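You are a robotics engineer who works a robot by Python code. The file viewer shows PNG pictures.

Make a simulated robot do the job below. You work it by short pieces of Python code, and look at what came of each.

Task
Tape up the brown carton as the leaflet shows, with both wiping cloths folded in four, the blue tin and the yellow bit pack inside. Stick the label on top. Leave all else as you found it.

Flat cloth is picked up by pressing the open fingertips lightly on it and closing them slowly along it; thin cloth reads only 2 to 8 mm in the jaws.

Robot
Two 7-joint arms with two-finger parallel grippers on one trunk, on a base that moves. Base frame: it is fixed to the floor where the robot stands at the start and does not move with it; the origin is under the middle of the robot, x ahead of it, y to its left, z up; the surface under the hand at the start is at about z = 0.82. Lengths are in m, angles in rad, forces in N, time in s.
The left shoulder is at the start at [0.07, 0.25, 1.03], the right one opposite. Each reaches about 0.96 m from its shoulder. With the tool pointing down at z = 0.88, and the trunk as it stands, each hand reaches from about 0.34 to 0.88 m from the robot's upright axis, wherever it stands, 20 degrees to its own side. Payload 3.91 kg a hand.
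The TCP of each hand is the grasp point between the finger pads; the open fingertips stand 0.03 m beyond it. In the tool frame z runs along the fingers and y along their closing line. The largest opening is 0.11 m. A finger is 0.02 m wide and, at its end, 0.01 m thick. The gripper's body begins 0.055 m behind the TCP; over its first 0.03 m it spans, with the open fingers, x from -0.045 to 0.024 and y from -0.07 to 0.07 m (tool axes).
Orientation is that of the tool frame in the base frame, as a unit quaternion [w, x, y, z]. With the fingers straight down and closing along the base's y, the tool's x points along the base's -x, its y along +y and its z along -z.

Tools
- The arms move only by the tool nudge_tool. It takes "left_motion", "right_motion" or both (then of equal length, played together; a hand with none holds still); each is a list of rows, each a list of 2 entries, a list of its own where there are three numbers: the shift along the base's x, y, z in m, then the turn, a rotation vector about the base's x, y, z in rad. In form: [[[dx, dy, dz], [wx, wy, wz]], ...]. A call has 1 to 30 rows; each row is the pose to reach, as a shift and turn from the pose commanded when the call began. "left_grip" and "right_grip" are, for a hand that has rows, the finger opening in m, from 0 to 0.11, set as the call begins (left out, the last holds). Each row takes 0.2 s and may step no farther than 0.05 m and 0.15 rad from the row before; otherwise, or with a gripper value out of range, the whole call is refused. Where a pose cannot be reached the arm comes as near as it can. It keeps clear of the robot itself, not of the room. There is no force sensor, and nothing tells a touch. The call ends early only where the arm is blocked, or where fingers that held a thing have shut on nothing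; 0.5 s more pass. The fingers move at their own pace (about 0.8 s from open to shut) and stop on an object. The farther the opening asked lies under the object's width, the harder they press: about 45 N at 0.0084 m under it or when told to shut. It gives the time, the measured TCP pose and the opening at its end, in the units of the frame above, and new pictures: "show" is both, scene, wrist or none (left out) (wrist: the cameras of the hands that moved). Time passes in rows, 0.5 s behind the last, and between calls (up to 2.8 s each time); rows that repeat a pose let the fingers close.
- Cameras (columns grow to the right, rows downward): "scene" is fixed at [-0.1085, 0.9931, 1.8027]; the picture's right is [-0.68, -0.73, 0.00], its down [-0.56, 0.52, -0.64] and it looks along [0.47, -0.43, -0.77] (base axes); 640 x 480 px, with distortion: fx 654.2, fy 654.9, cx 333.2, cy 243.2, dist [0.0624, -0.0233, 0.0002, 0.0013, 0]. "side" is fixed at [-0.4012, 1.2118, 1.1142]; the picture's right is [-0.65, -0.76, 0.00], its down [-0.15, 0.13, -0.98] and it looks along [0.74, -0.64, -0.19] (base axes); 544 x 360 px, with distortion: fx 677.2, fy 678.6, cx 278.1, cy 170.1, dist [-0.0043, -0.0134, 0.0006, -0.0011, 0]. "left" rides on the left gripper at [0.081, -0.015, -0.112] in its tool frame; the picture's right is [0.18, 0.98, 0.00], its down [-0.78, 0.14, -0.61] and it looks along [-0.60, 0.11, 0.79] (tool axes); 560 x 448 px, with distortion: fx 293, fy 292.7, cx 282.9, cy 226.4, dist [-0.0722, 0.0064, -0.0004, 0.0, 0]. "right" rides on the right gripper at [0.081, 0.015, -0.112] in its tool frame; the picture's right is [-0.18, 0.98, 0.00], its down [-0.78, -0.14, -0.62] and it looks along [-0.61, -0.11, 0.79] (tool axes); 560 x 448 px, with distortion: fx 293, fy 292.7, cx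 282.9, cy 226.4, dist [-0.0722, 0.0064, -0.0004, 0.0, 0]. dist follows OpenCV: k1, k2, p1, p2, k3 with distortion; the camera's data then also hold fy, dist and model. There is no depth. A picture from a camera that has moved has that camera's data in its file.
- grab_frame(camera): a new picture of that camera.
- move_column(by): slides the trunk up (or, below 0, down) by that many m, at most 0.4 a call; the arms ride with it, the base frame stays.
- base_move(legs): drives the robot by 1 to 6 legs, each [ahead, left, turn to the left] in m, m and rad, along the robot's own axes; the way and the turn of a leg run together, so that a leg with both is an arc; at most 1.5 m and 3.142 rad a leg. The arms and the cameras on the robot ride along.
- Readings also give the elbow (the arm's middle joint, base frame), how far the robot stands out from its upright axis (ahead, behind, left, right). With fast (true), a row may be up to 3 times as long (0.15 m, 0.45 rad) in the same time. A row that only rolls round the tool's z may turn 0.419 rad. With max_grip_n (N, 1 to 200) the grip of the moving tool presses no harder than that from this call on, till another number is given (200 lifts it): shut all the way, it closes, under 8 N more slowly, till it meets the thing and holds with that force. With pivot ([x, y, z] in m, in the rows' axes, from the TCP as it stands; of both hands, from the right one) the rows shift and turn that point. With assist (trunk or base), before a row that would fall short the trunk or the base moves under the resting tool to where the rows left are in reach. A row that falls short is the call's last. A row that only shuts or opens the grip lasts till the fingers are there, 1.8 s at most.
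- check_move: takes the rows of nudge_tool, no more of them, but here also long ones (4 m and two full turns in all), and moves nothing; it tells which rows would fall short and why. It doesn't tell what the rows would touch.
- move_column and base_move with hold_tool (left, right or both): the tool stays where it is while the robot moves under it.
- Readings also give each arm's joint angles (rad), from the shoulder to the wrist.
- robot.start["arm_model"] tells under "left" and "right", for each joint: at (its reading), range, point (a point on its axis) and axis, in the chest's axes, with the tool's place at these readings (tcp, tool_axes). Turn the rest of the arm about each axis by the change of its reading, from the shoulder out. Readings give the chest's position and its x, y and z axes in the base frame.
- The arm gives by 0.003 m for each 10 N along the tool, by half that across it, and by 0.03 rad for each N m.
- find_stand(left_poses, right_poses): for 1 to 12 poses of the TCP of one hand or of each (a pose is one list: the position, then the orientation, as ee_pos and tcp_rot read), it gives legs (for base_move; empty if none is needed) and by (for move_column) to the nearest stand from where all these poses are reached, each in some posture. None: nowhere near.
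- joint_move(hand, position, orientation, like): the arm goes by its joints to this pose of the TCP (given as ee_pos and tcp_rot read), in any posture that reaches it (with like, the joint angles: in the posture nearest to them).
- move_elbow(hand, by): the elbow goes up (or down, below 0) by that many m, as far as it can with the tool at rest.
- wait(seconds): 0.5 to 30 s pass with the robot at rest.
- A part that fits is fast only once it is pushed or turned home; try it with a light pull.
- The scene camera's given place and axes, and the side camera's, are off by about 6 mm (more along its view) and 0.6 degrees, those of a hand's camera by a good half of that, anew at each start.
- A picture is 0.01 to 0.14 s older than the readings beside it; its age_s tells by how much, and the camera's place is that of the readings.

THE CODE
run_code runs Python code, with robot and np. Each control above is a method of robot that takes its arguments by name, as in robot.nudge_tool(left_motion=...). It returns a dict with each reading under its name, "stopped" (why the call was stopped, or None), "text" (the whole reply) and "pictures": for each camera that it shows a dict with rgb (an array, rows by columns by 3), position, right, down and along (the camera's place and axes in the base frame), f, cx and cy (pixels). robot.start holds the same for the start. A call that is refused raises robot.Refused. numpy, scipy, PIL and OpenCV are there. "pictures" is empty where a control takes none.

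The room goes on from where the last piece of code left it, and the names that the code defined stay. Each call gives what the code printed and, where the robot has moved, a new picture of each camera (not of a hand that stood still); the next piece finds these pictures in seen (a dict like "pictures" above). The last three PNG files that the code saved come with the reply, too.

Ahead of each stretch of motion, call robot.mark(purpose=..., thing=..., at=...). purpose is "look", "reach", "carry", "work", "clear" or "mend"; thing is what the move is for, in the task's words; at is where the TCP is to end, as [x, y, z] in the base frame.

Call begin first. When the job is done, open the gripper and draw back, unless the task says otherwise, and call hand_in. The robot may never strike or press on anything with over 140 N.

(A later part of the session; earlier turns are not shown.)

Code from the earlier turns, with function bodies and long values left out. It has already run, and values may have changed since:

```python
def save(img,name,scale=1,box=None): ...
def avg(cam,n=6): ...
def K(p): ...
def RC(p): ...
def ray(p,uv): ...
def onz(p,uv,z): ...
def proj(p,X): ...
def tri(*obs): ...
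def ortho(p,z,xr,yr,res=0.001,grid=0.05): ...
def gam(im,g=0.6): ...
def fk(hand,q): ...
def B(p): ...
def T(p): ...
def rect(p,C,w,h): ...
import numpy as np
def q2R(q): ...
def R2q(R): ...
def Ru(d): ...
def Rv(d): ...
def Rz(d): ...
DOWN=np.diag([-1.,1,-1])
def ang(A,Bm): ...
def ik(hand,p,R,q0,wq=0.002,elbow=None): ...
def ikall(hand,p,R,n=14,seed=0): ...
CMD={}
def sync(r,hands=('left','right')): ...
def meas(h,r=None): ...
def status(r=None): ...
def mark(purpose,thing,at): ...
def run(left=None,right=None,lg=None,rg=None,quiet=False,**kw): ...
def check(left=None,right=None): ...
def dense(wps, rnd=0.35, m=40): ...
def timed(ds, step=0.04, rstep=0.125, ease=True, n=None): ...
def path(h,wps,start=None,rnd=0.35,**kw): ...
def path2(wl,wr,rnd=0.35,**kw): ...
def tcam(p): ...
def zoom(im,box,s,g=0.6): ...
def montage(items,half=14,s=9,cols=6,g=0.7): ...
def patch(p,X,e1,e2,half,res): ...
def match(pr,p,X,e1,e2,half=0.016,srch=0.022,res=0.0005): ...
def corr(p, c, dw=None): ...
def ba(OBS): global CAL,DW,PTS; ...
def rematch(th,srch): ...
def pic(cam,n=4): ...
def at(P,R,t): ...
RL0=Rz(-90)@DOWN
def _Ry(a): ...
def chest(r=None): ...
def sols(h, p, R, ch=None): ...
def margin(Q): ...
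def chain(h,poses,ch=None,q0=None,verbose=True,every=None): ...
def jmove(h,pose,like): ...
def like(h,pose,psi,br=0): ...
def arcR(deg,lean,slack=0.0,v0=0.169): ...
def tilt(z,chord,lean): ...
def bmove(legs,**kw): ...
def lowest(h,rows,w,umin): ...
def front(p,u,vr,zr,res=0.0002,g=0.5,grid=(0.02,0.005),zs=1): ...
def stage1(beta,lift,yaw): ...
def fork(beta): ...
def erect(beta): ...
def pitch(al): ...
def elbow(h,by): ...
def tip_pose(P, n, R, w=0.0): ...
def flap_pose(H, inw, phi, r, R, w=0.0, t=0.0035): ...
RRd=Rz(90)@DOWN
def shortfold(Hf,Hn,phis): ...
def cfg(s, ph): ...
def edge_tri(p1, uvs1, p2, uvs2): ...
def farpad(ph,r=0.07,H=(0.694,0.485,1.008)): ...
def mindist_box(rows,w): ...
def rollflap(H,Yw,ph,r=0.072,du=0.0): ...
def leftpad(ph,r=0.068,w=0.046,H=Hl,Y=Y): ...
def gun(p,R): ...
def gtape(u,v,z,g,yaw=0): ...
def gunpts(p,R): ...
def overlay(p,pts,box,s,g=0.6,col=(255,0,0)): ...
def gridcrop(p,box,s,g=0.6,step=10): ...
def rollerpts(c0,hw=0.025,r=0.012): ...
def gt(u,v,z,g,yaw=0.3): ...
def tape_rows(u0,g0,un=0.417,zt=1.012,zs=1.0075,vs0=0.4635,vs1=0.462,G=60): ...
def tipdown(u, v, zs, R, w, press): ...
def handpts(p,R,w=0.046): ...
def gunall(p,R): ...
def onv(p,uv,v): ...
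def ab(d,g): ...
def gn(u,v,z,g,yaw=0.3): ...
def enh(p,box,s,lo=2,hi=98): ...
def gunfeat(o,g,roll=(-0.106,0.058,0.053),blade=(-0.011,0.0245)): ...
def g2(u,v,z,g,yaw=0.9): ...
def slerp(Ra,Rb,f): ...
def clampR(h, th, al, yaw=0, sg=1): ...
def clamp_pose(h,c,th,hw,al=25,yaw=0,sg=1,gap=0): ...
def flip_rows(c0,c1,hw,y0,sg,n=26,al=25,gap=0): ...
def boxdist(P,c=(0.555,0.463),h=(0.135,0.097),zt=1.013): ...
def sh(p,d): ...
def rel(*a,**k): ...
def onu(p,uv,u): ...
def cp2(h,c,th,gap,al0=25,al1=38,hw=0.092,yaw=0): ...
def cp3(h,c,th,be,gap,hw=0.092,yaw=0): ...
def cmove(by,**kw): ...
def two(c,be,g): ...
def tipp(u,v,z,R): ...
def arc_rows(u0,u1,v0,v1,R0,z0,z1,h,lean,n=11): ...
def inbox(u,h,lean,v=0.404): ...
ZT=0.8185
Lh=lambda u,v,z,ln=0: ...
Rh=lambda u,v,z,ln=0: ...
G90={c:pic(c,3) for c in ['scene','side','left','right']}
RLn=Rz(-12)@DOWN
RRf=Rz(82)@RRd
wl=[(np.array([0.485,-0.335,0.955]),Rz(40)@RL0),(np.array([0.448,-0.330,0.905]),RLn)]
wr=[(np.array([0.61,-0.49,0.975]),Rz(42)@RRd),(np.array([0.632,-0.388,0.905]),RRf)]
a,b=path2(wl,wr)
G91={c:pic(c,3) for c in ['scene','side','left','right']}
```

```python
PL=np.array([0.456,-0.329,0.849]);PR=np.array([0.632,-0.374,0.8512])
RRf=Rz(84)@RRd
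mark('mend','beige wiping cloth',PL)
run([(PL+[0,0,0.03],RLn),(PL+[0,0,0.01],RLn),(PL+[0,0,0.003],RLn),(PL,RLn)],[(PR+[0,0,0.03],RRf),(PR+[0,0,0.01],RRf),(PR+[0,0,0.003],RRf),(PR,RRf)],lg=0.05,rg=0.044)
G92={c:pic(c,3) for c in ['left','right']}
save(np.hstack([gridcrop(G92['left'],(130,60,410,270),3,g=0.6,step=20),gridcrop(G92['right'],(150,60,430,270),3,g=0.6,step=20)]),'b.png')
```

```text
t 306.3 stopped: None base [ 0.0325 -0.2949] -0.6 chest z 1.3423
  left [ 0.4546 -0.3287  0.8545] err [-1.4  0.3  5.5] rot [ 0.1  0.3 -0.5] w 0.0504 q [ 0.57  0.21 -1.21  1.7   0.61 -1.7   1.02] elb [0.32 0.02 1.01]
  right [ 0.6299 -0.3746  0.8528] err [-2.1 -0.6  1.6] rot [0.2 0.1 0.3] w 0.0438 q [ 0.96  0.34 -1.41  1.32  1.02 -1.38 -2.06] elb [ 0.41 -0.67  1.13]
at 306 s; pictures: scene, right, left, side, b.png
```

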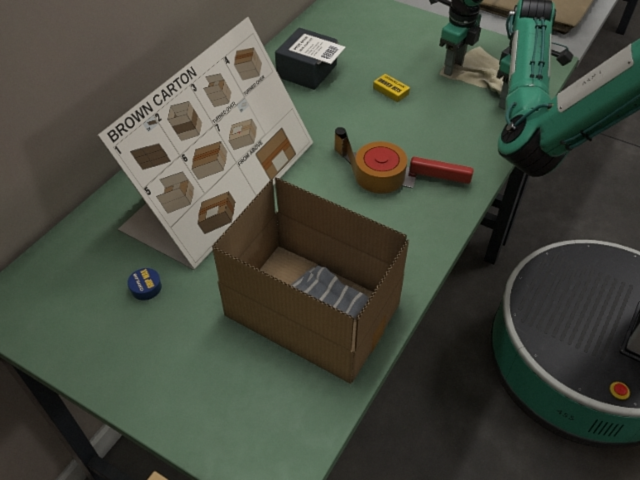

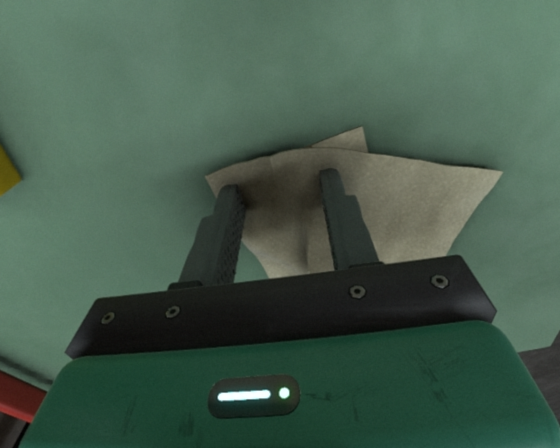

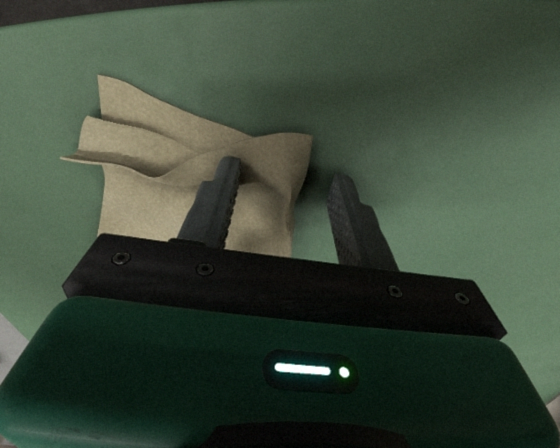

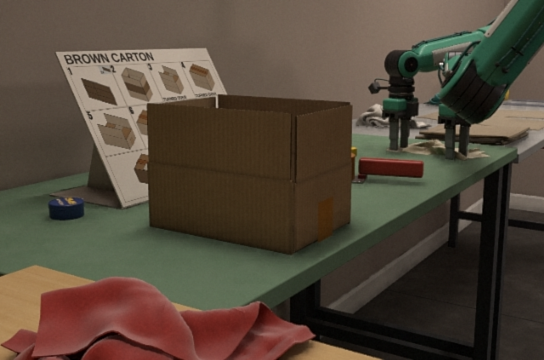

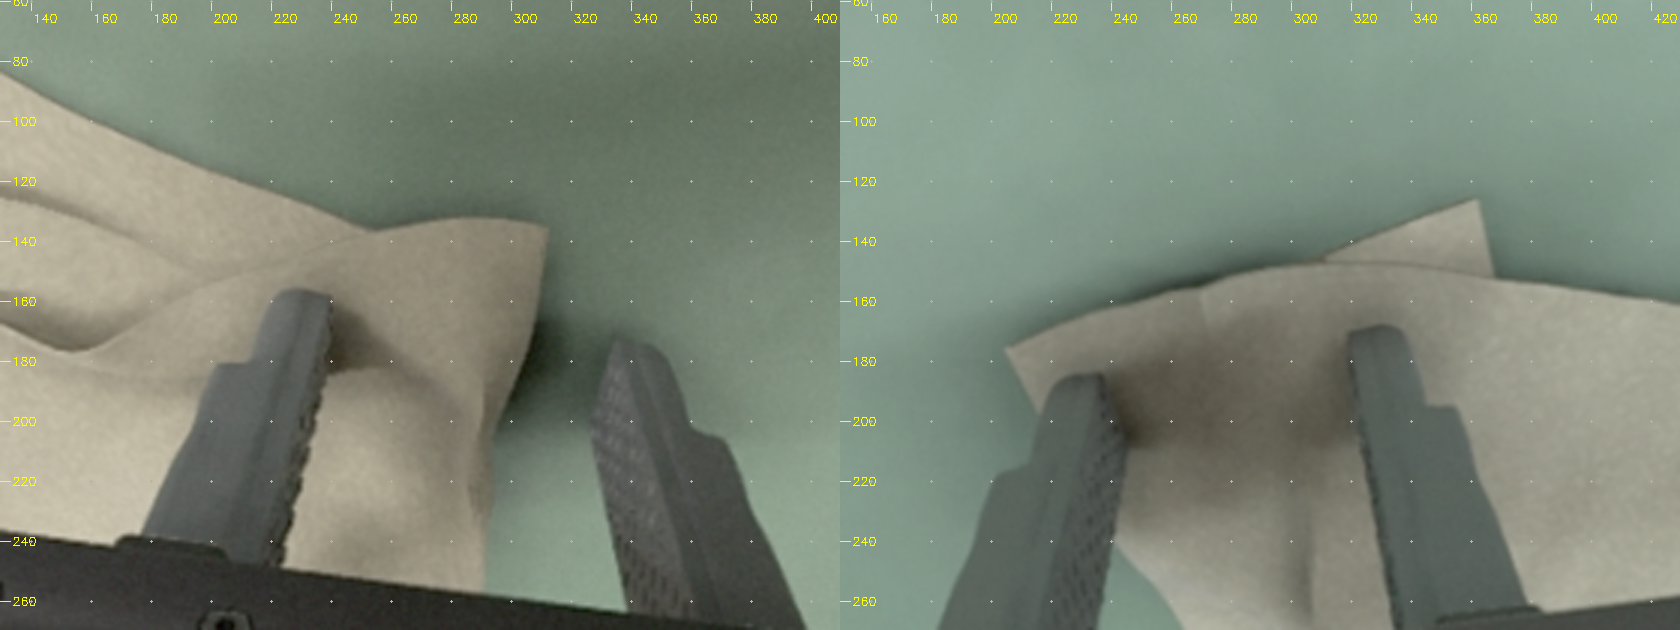

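```python
run([CMD['left']],[CMD['right']],lg=0.0,rg=0.0,max_grip_n=35)
G93={c:pic(c,3) for c in ['left','right']}
save(np.hstack([gridcrop(G93['left'],(130,60,410,270),3,g=0.6,step=20),gridcrop(G93['right'],(150,60,430,270),3,g=0.6,step=20)]),'b.png')
```

```text
t 308.5 stopped: None base [ 0.0326 -0.2949] -0.6 chest z 1.3421
  left [ 0.4548 -0.3291  0.8545] err [-1.2 -0.1  5.5] rot [ 0.3  0.4 -0.3] w 0.0024 q [ 0.57  0.21 -1.21  1.7   0.61 -1.71  1.02] elb [0.32 0.02 1.01]
  right [ 0.6299 -0.3746  0.8542] err [-2.1 -0.6  3. ] rot [ 0.5 -0.3  0.3] w 0.0036 q [ 0.96  0.34 -1.41  1.33  1.02 -1.37 -2.06] elb [ 0.41 -0.67  1.12]
at 308 s; pictures: scene, right, left, side, b.png
```

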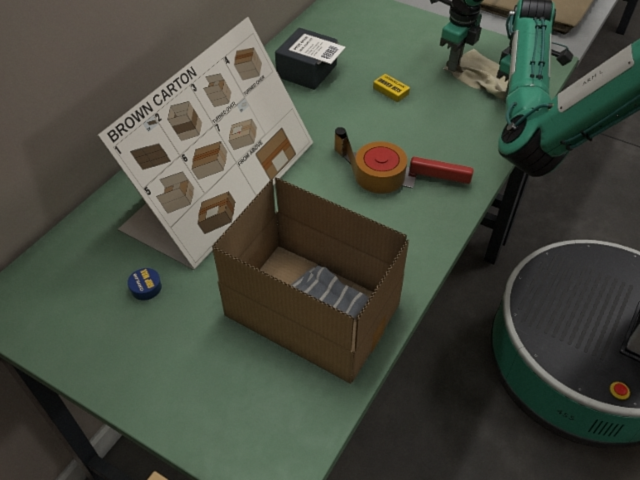

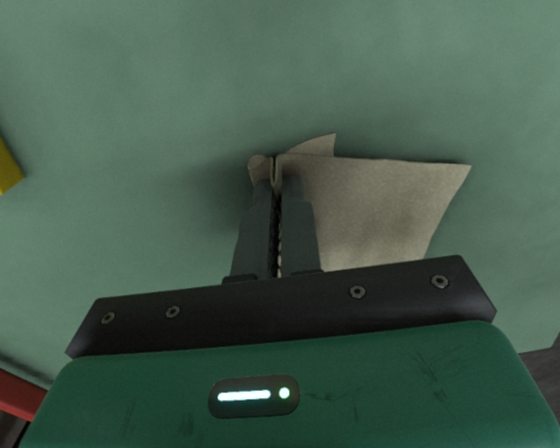

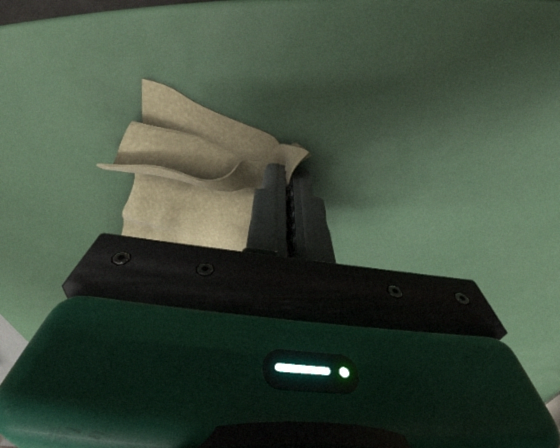

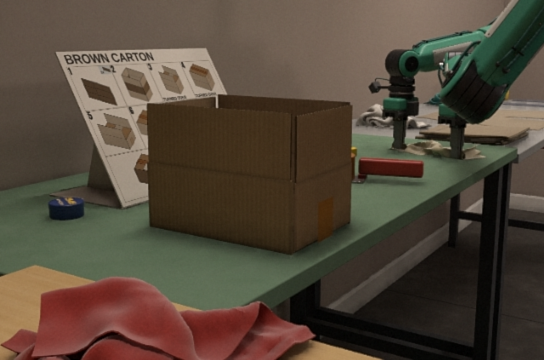

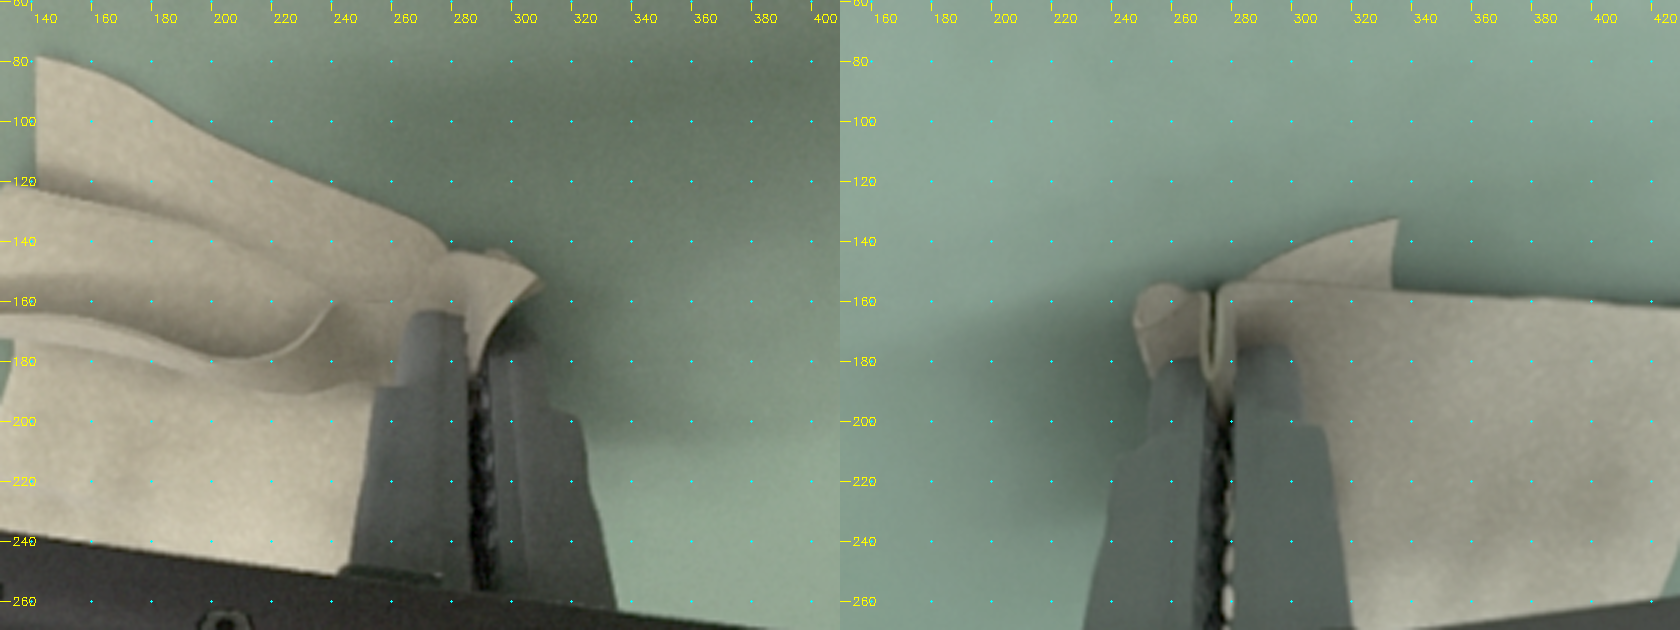

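```python
X=onz(G93['right'],(470,165),0.822);print(X, onz(G93['right'],(335,133),0.821))
RRc=Rz(72)@RRd
PC=np.array([0.606,-0.452,0.872])
mark('mend','beige wiping cloth',PC)
run(None,[(PR+[0,0,0.007],RRf),(PR+[0,0,0.012],RRf),(PR+[0,-0.002,0.035],RRf),(np.array([0.622,-0.405,0.892]),Rz(79)@RRd),(np.array([0.610,-0.44,0.885]),Rz(74)@RRd),(PC,RRc)],rg=0.036)
G94={c:pic(c,3) for c in ['left','right']}
save(gridcrop(G94['right'],(60,60,430,270),4,g=0.6,step=20),'b.png')
save(np.hstack([gam(ortho(G94[c],0.822,(0.38,0.72),(-0.52,-0.26),0.0005),0.7) for c in ['left','right']]),'a.png')
```

```text
[ 0.6181 -0.477   0.822 ] [ 0.654 -0.409  0.821]
t 310.6 stopped: None base [ 0.0326 -0.2949] -0.6 chest z 1.3419
  left [ 0.4549 -0.3292  0.8545] err [-1.1 -0.2  5.5] rot [ 0.4  0.5 -0.3] w 0.0024 q [ 0.57  0.21 -1.21  1.7   0.61 -1.71  1.02] elb [0.32 0.02 1.01]
  right [ 0.6044 -0.4525  0.872 ] err [-1.6 -0.5 -0. ] rot [ 0.3 -0.2  0.4] w 0.0354 q [ 0.93  0.55 -1.37  1.53  1.03 -1.4  -1.87] elb [ 0.38 -0.74  1.13]
at 311 s; pictures: scene, right, side, b.png, a.png
```

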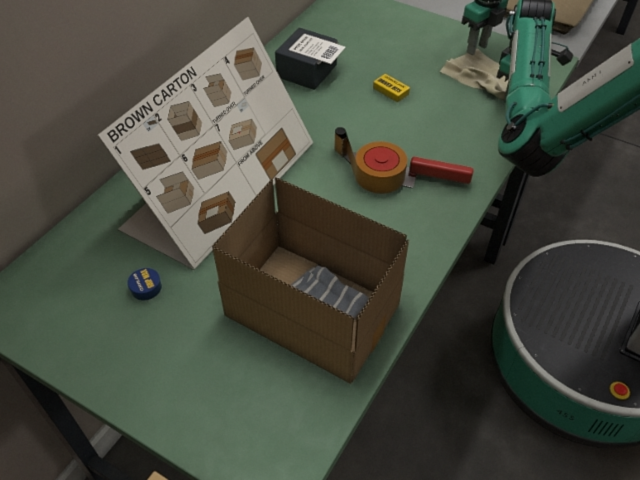

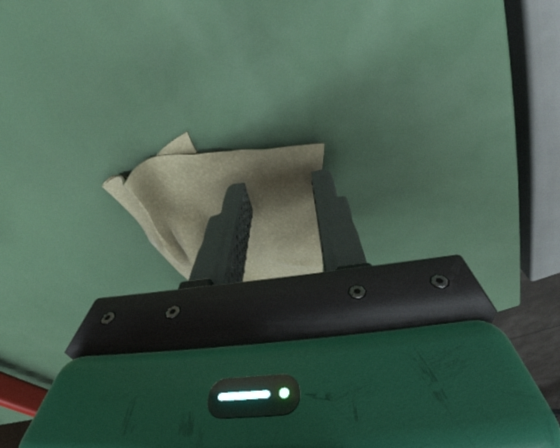

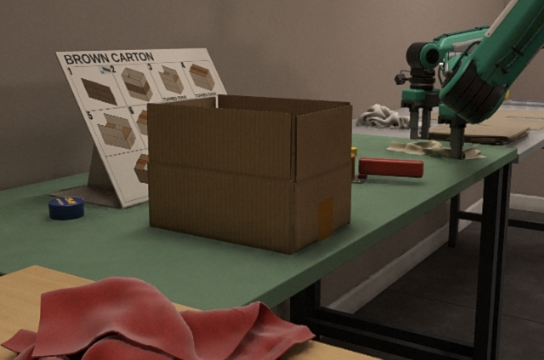

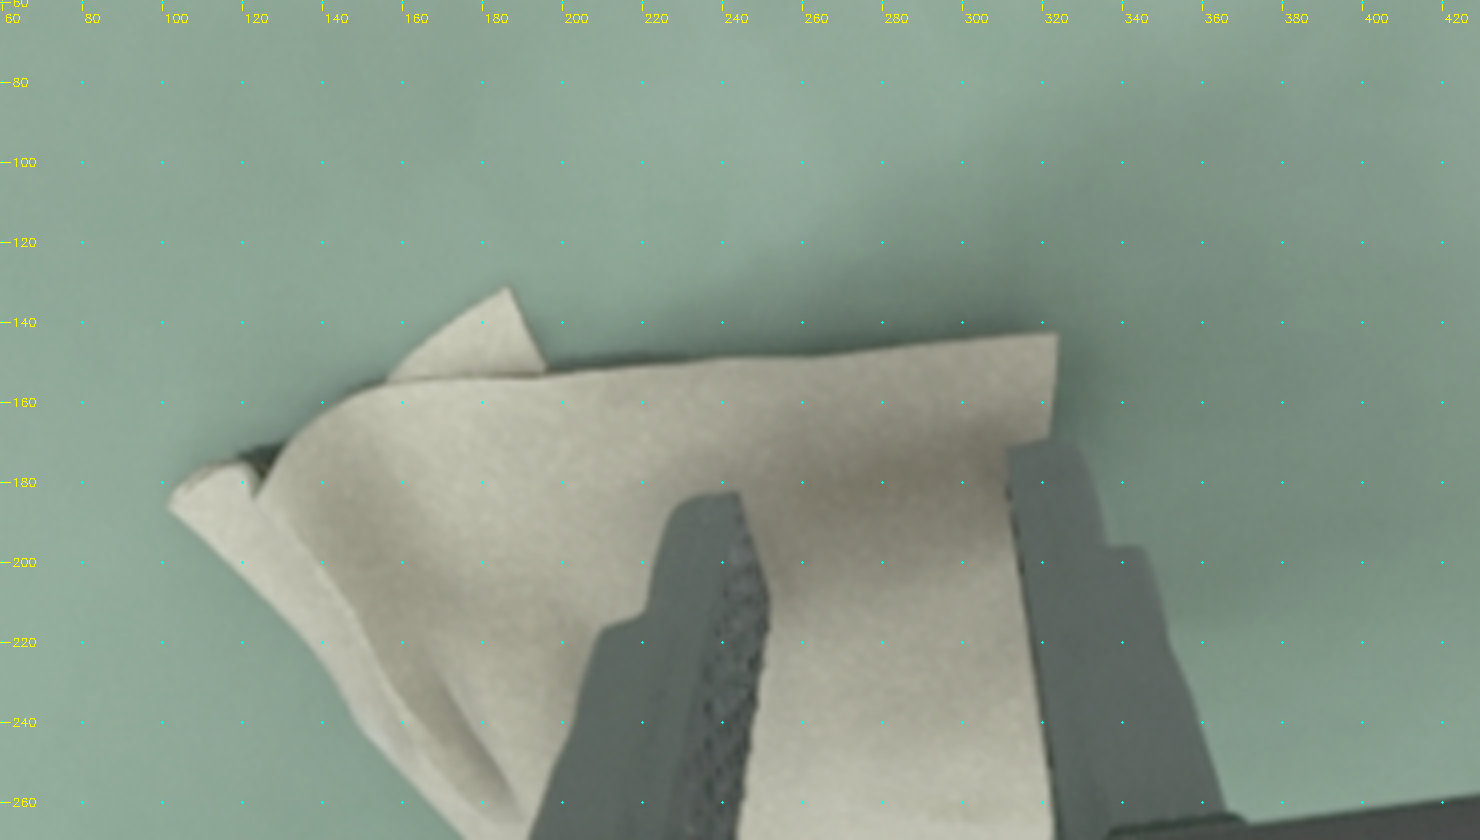

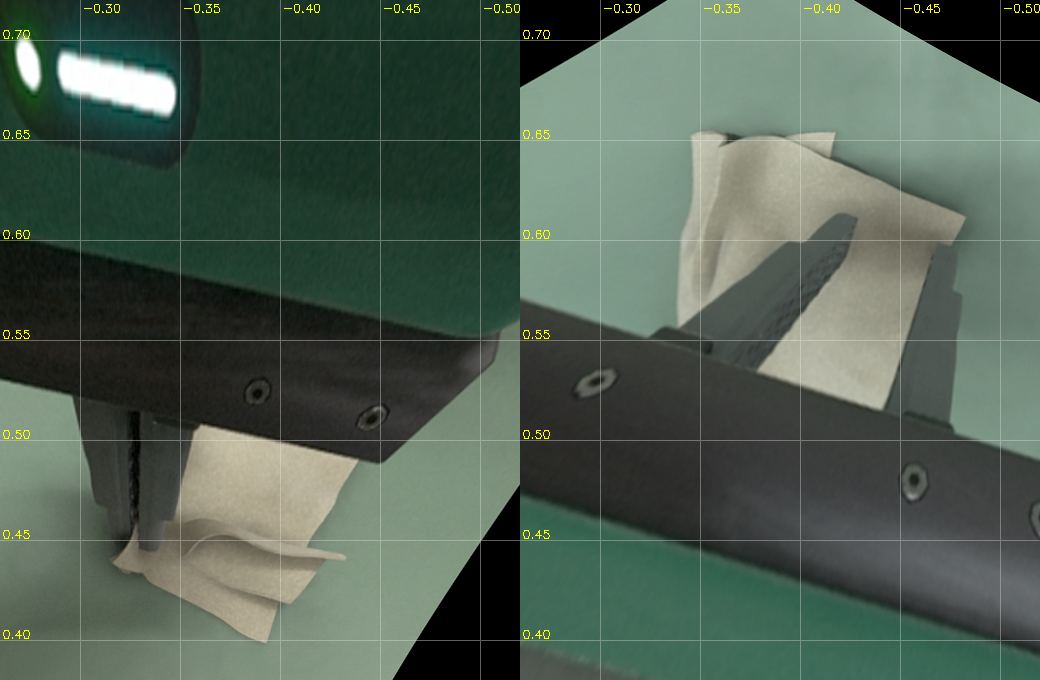

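```python
PC=np.array([0.6085,-0.450,0.848])
run(None,[(PC+[0,0,0.008],RRc),(PC,RRc)])
run(None,[(PC,RRc)],rg=0.0,max_grip_n=35)
G95={c:pic(c,3) for c in ['right']}
save(gridcrop(G95['right'],(60,60,430,270),4,g=0.6,step=20),'b.png')
seq=[(0.610,-0.447,0.012,0,72),(0.615,-0.425,0.040,4,75),(0.622,-0.385,0.068,9,79),(0.630,-0.340,0.084,14,83),(0.635,-0.295,0.086,18,86),(0.637,-0.258,0.074,20,88),(0.637,-0.268,0.073,20,88),(0.637,-0.295,0.076,20,88),(0.637,-0.331,0.066,20,88),(0.637,-0.360,0.040,22,88),(0.637,-0.374,0.017,24,88)]
b=[tipp(u,v,ZT+0.002+h,Ru(t)@Rz(y)@RRd) for u,v,h,t,y in seq]
print(check(None,b)['text'])
A=handpts(*CMD['left'],0.003)
print([round(float(np.min(np.linalg.norm(A[:,None]-handpts(y[0],y[1],0.003)[None],axis=2))),3) for y in b])
```

```text
t 311.3 stopped: None base [ 0.0326 -0.2949] -0.6 chest z 1.3421
  left [ 0.4548 -0.3291  0.8545] err [-1.2 -0.1  5.5] rot [ 0.3  0.4 -0.3] w 0.0024 q [ 0.57  0.21 -1.21  1.7   0.61 -1.71  1.02] elb [0.32 0.02 1.01]
  right [ 0.6074 -0.4506  0.8514] err [-1.1 -0.6  3.4] rot [ 0.3 -0.3  0.4] w 0.0354 q [ 0.91  0.52 -1.38  1.48  1.02 -1.36 -1.89] elb [ 0.38 -0.73  1.13]
t 312.7 stopped: None base [ 0.0325 -0.2949] -0.6 chest z 1.3419
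  left [ 0.4548 -0.3292  0.8545] err [-1.2 -0.2  5.5] rot [ 0.3  0.4 -0.3] w 0.0024 q [ 0.57  0.21 -1.21  1.7   0.61 -1.71  1.02] elb [0.32 0.01 1.01]
  right [ 0.6074 -0.4502  0.8513] err [-1.1 -0.2  3.3] rot [ 0.3 -0.6  0.4] w 0.0024 q [ 0.91  0.52 -1.38  1.48  1.01 -1.36 -1.89] elb [ 0.38 -0.73  1.13]
every row is in reach
every row is in reach
[0.087, 0.088, 0.083, 0.082, 0.082, 0.079, 0.079, 0.083, 0.086, 0.089, 0.094]
at 313 s; pictures: scene, right, side, b.png
```

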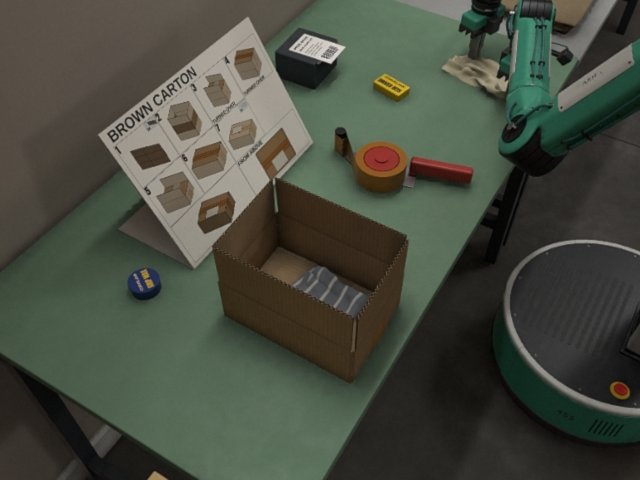

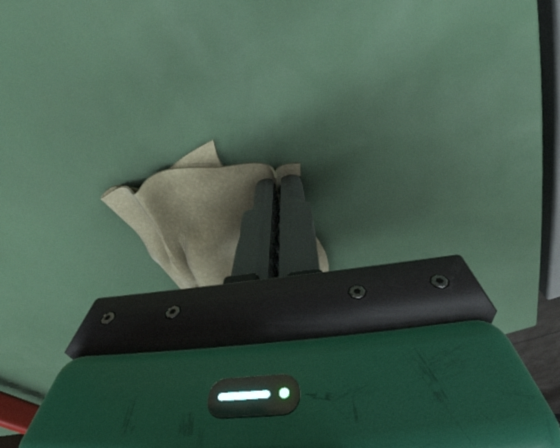

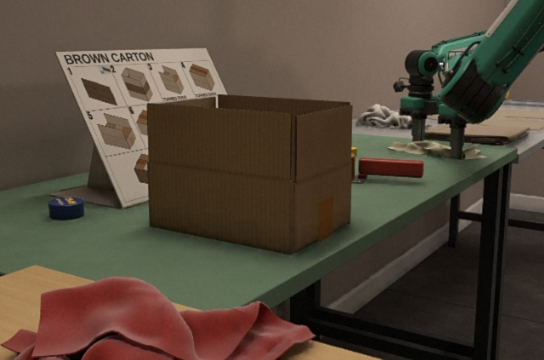

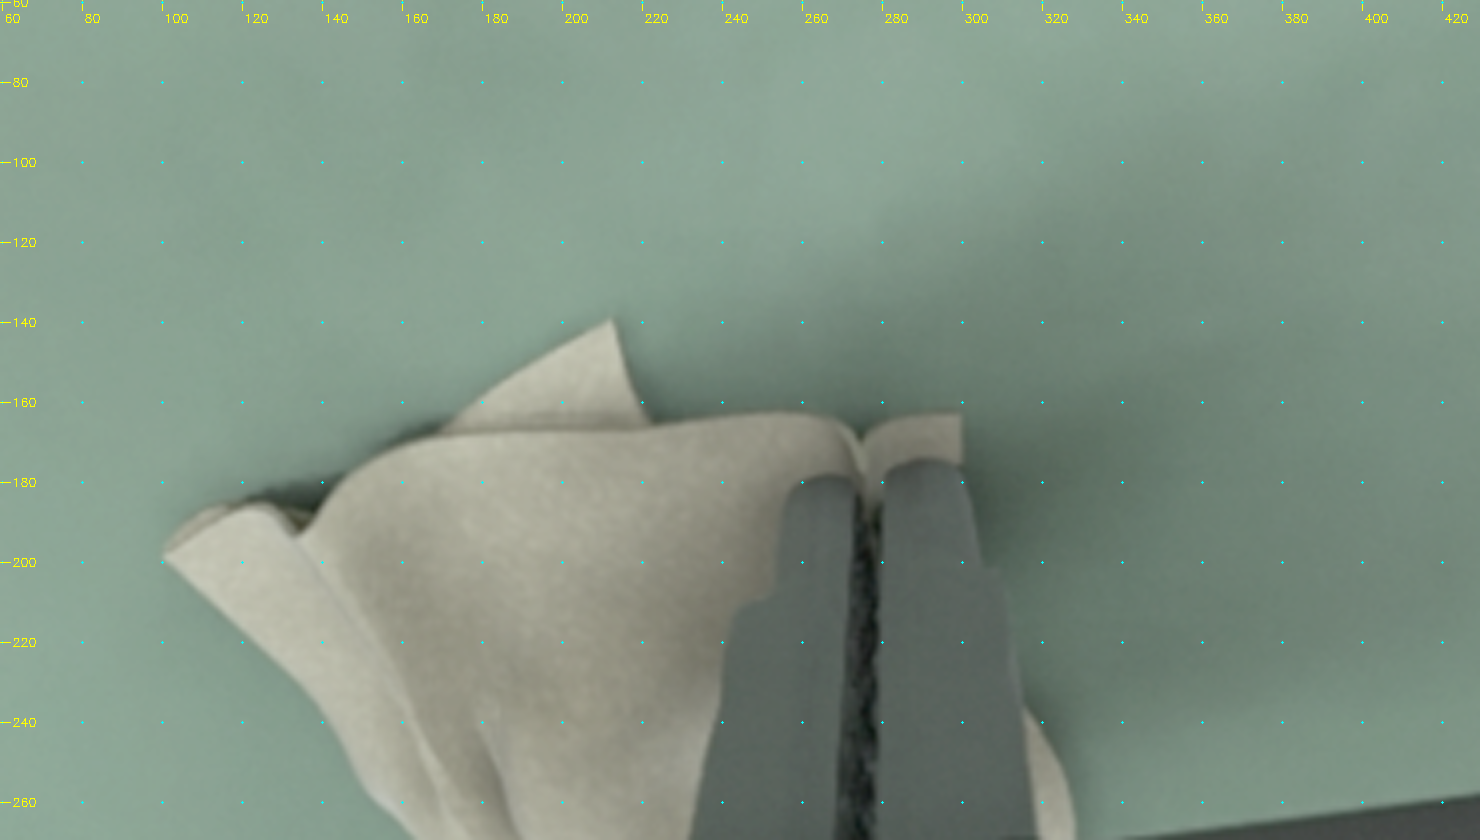

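```python
seq=[(0.610,-0.447,0.012,0,72),(0.615,-0.428,0.043,4,75),(0.622,-0.390,0.073,9,79),(0.630,-0.345,0.093,14,83),(0.636,-0.298,0.097,18,86),(0.639,-0.256,0.085,20,88),(0.639,-0.258,0.082,20,88),(0.639,-0.295,0.088,20,88),(0.639,-0.338,0.075,20,88),(0.639,-0.370,0.046,22,88),(0.639,-0.385,0.017,24,88)]
b=[tipp(u,v,ZT+0.002+h,Ru(t)@Rz(y)@RRd) for u,v,h,t,y in seq]
mark('mend','beige wiping cloth',b[-1][0])
run(None,b)
G96={c:pic(c,3) for c in ['left','right','scene']}
save(gridcrop(G96['right'],(60,60,430,270),4,g=0.6,step=20),'b.png')
save(np.hstack([gam(ortho(G96[c],0.822,(0.38,0.72),(-0.52,-0.26),0.0005),0.7) for c in ['left','right','scene']]),'a.png')
```

```text
t 315.4 stopped: None base [ 0.0327 -0.2948] -0.6 chest z 1.3416
  left [ 0.4559 -0.3279  0.8542] err [-0.1  1.1  5.2] rot [ 0.6  0.3 -0.2] w 0.0024 q [ 0.58  0.21 -1.22  1.7   0.62 -1.7   1.03] elb [0.33 0.02 1.02]
  right [ 0.6376 -0.3982  0.8646] err [-1.4 -1.  -0.3] rot [ 0.3 -0.3 -0. ] w 0.0024 q [ 0.85  0.5  -1.23  1.38  1.28 -1.12 -2.4 ] elb [ 0.37 -0.73  1.11]
at 315 s; pictures: scene, right, side, b.png, a.png
```

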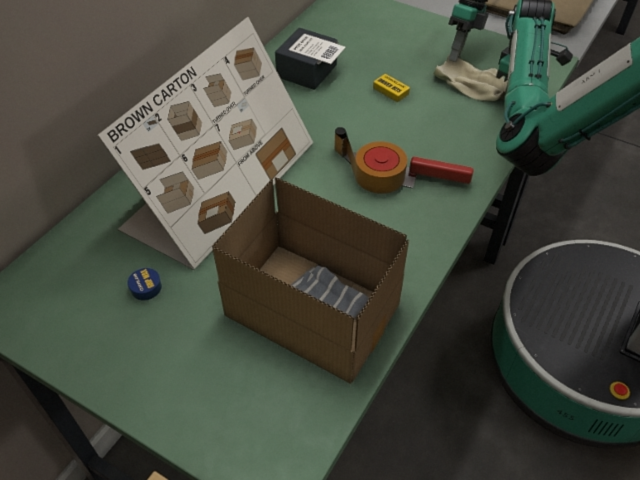

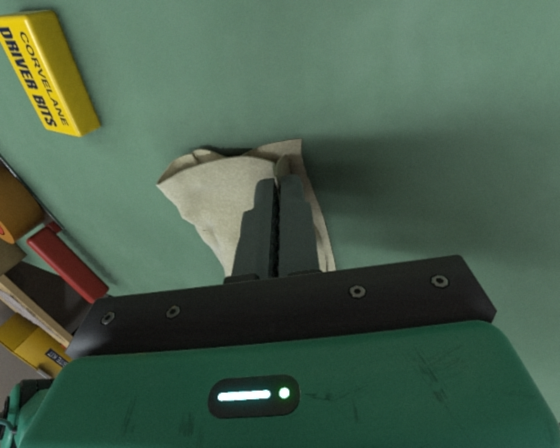

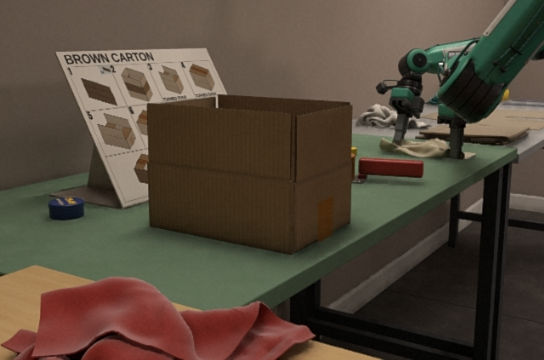

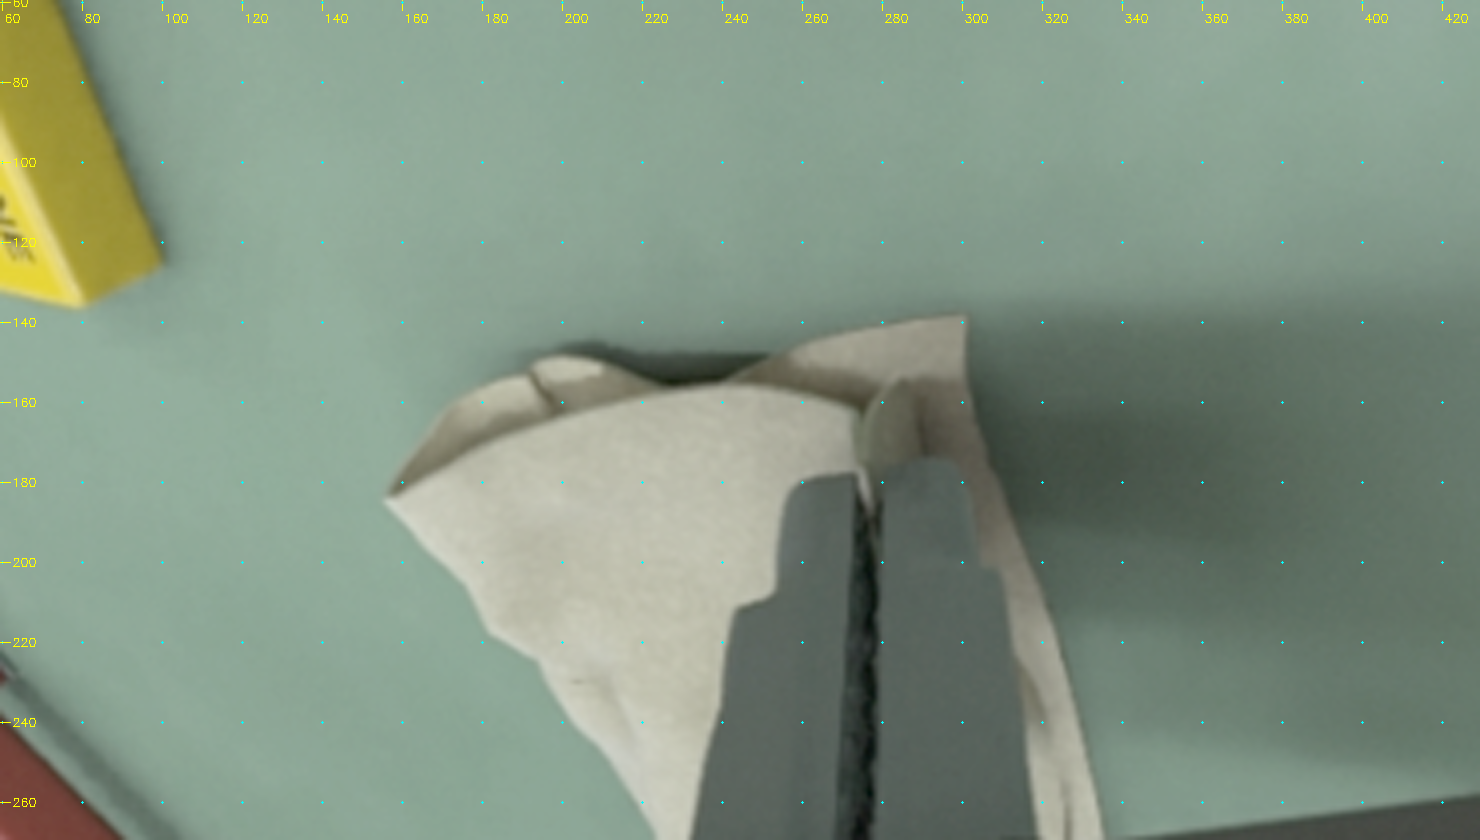

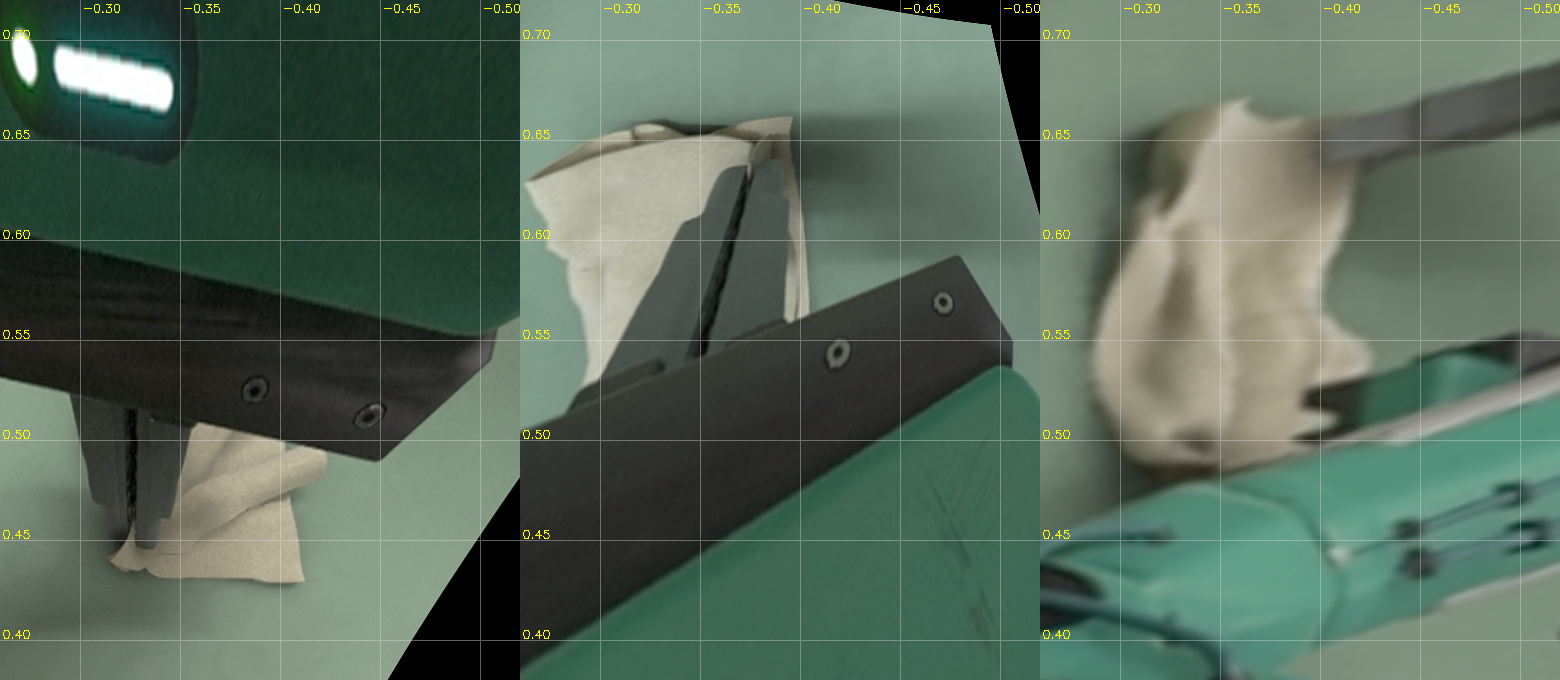

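```python
R0=CMD['right'];zr=R0[1][:,2]
RRf=Rz(84)@RRd
b=[(R0[0]+[0,0,0.003],R0[1]),(R0[0]-0.01*zr+[0,0,0.004],R0[1]),(R0[0]-0.04*zr+[0,0,0.006],Ru(21)@Rz(88)@RRd),(np.array([0.636,-0.385,0.925]),Ru(14)@Rz(87)@RRd),(np.array([0.634,-0.345,0.93]),Ru(7)@Rz(85)@RRd),(np.array([0.632,-0.318,0.928]),RRf)]
print(check(None,b)['text'])
run(None,b,rg=0.024)
G97={c:pic(c,3) for c in ['left','right','scene','side']}
save(gridcrop(G97['right'],(130,40,480,270),4,g=0.6,step=20),'b.png')
save(np.hstack([gam(ortho(G97[c],0.822,(0.38,0.72),(-0.49,-0.23),0.0005),0.7) for c in ['left','right','scene']]),'a.png')
save(gridcrop(G97['side'],(365,105,505,175),9),'c.png')
```

```text
every row is in reach
every row is in reach
t 317.1 stopped: None base [ 0.0326 -0.2949] -0.6 chest z 1.3416
  left [ 0.4552 -0.3287  0.8542] err [-0.8  0.3  5.2] rot [ 0.4  0.4 -0.3] w 0.0024 q [ 0.58  0.21 -1.22  1.7   0.62 -1.7   1.03] elb [0.33 0.02 1.02]
  right [ 0.6304 -0.3185  0.928 ] err [-1.6 -0.5 -0. ] rot [-0.1 -0.3  0.1] w 0.0243 q [ 1.05  0.26 -1.39  1.39  1.06 -1.51 -1.96] elb [ 0.44 -0.64  1.15]
at 317 s; pictures: scene, right, side, b.png, a.png, c.png
```

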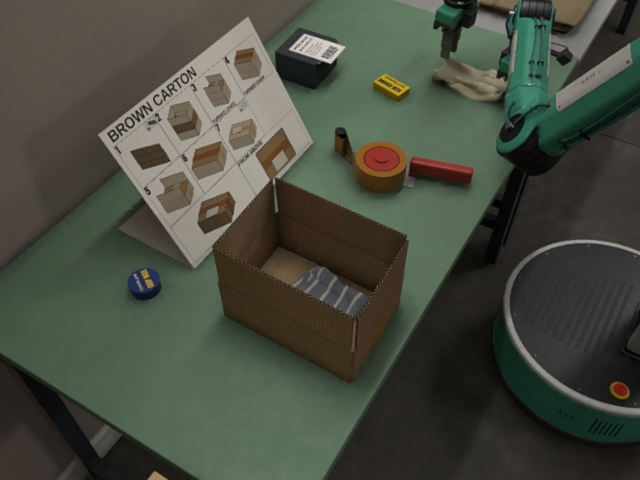

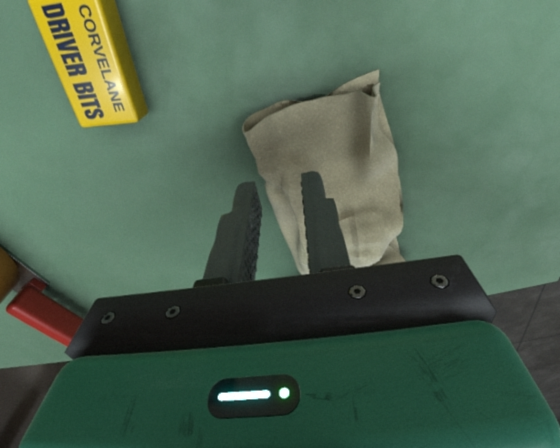

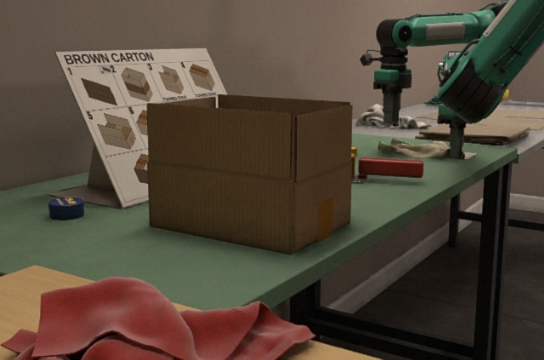

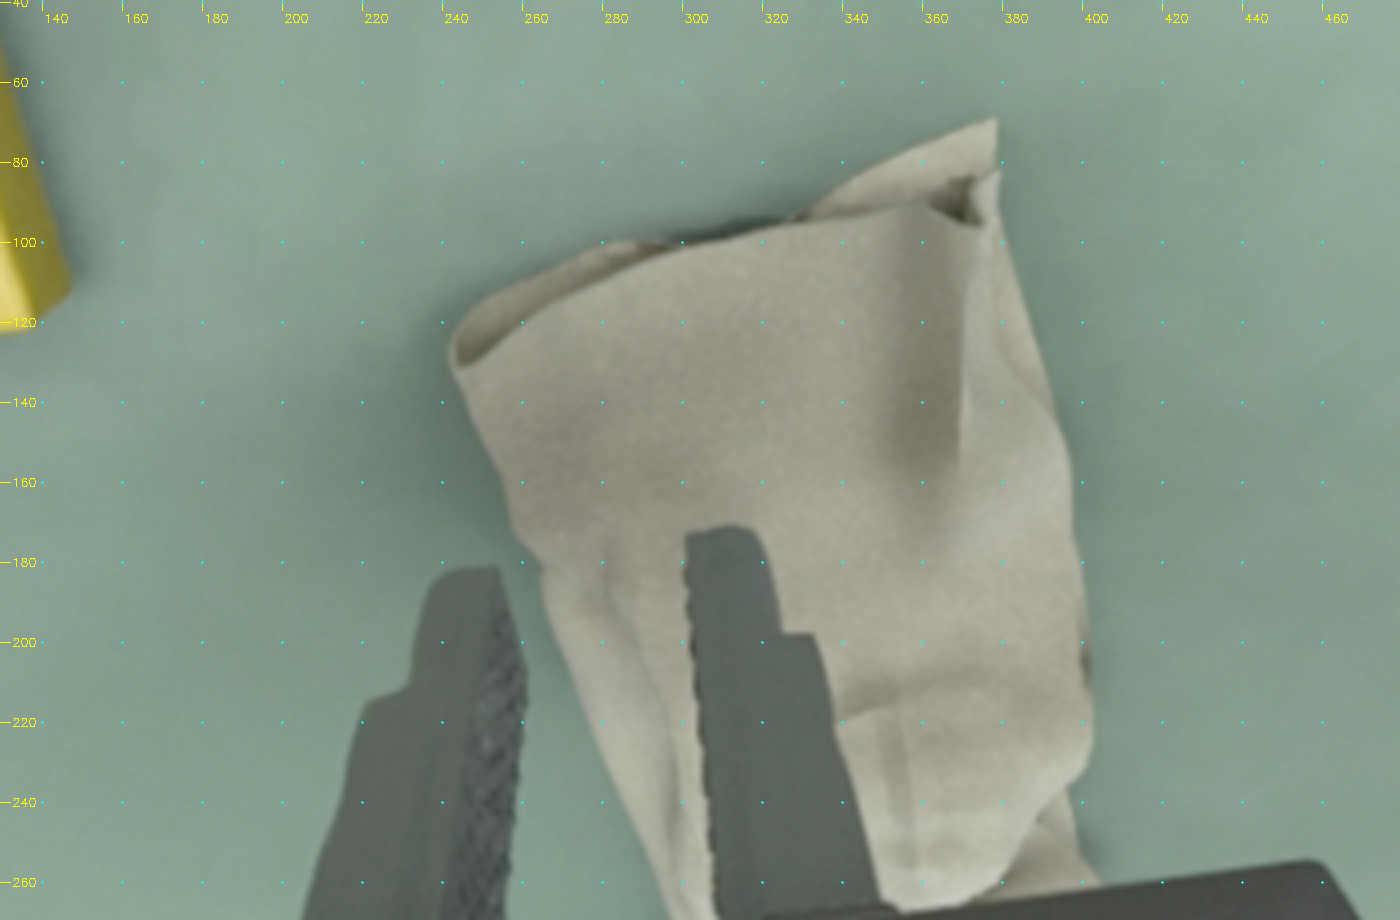

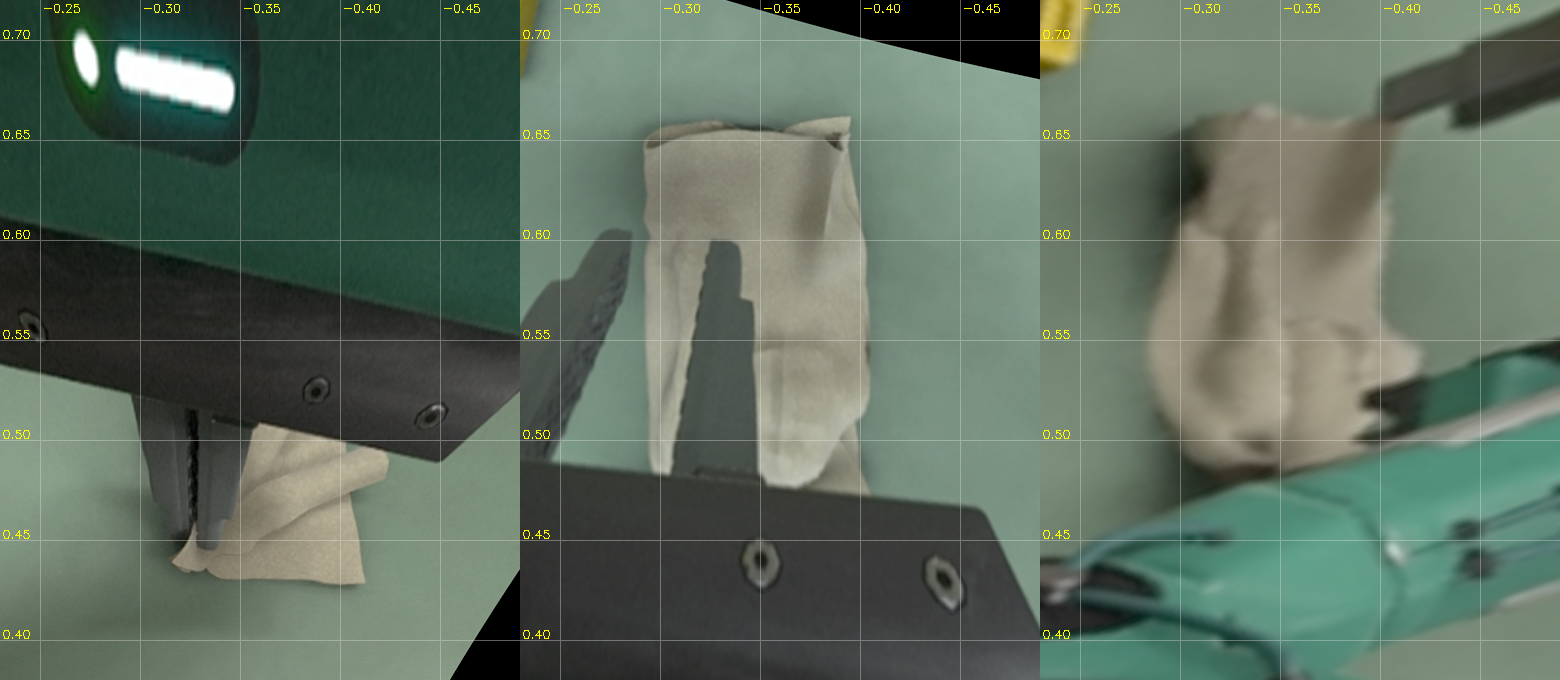

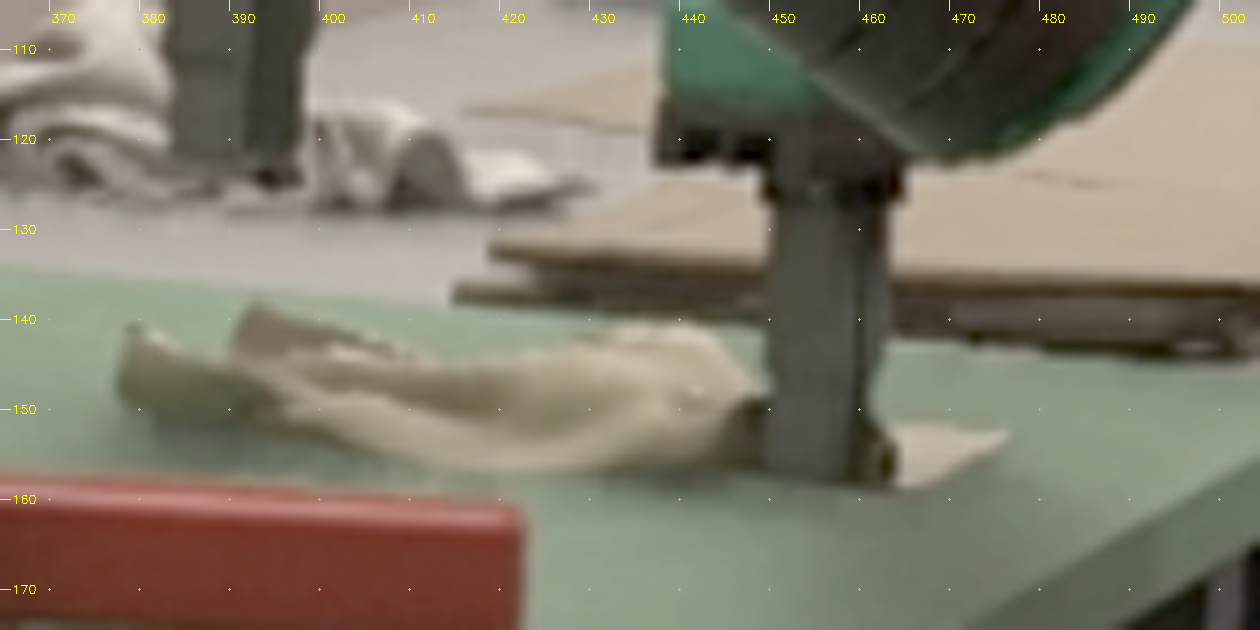

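```python
RRf=Rz(88)@RRd
PR=np.array([0.636,-0.299,0.8495])
run(None,[(PR+[0,-0.003,0.052],RRf),(PR+[0,0,0.025],RRf),(PR+[0,0,0.008],RRf),(PR,RRf)],rg=0.054)
G98={c:pic(c,2) for c in ['right']}
run(None,[(PR,RRf)],rg=0.0,max_grip_n=35)
G99={c:pic(c,2) for c in ['right']}
save(np.hstack([gridcrop(G98['right'],(170,60,470,270),3,g=0.6,step=20),gridcrop(G99['right'],(170,60,470,270),3,g=0.6,step=20)]),'b.png')
```

```text
t 318.2 stopped: None base [ 0.0326 -0.2949] -0.6 chest z 1.3413
  left [ 0.4552 -0.3286  0.8542] err [-0.8  0.4  5.2] rot [ 0.4  0.2 -0.3] w 0.0024 q [ 0.58  0.21 -1.22  1.7   0.62 -1.7   1.03] elb [0.33 0.02 1.02]
  right [ 0.6346 -0.2989  0.8523] err [-1.4  0.1  2.8] rot [ 0.1 -0.2  0.4] w 0.0543 q [ 0.99  0.17 -1.45  1.19  1.03 -1.37 -2.09] elb [ 0.43 -0.6   1.13]
t 320.4 stopped: None base [ 0.0326 -0.2949] -0.6 chest z 1.3412
  left [ 0.4553 -0.3285  0.8542] err [-0.7  0.5  5.2] rot [ 0.4  0.4 -0.3] w 0.0024 q [ 0.58  0.21 -1.22  1.7   0.62 -1.7   1.03] elb [0.33 0.02 1.02]
  right [ 0.6347 -0.2983  0.8521] err [-1.3  0.7  2.6] rot [ 0.2 -0.4  0.5] w 0.0024 q [ 0.99  0.17 -1.45  1.19  1.02 -1.37 -2.09] elb [ 0.43 -0.6   1.12]
at 320 s; pictures: scene, right, side, b.png
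```

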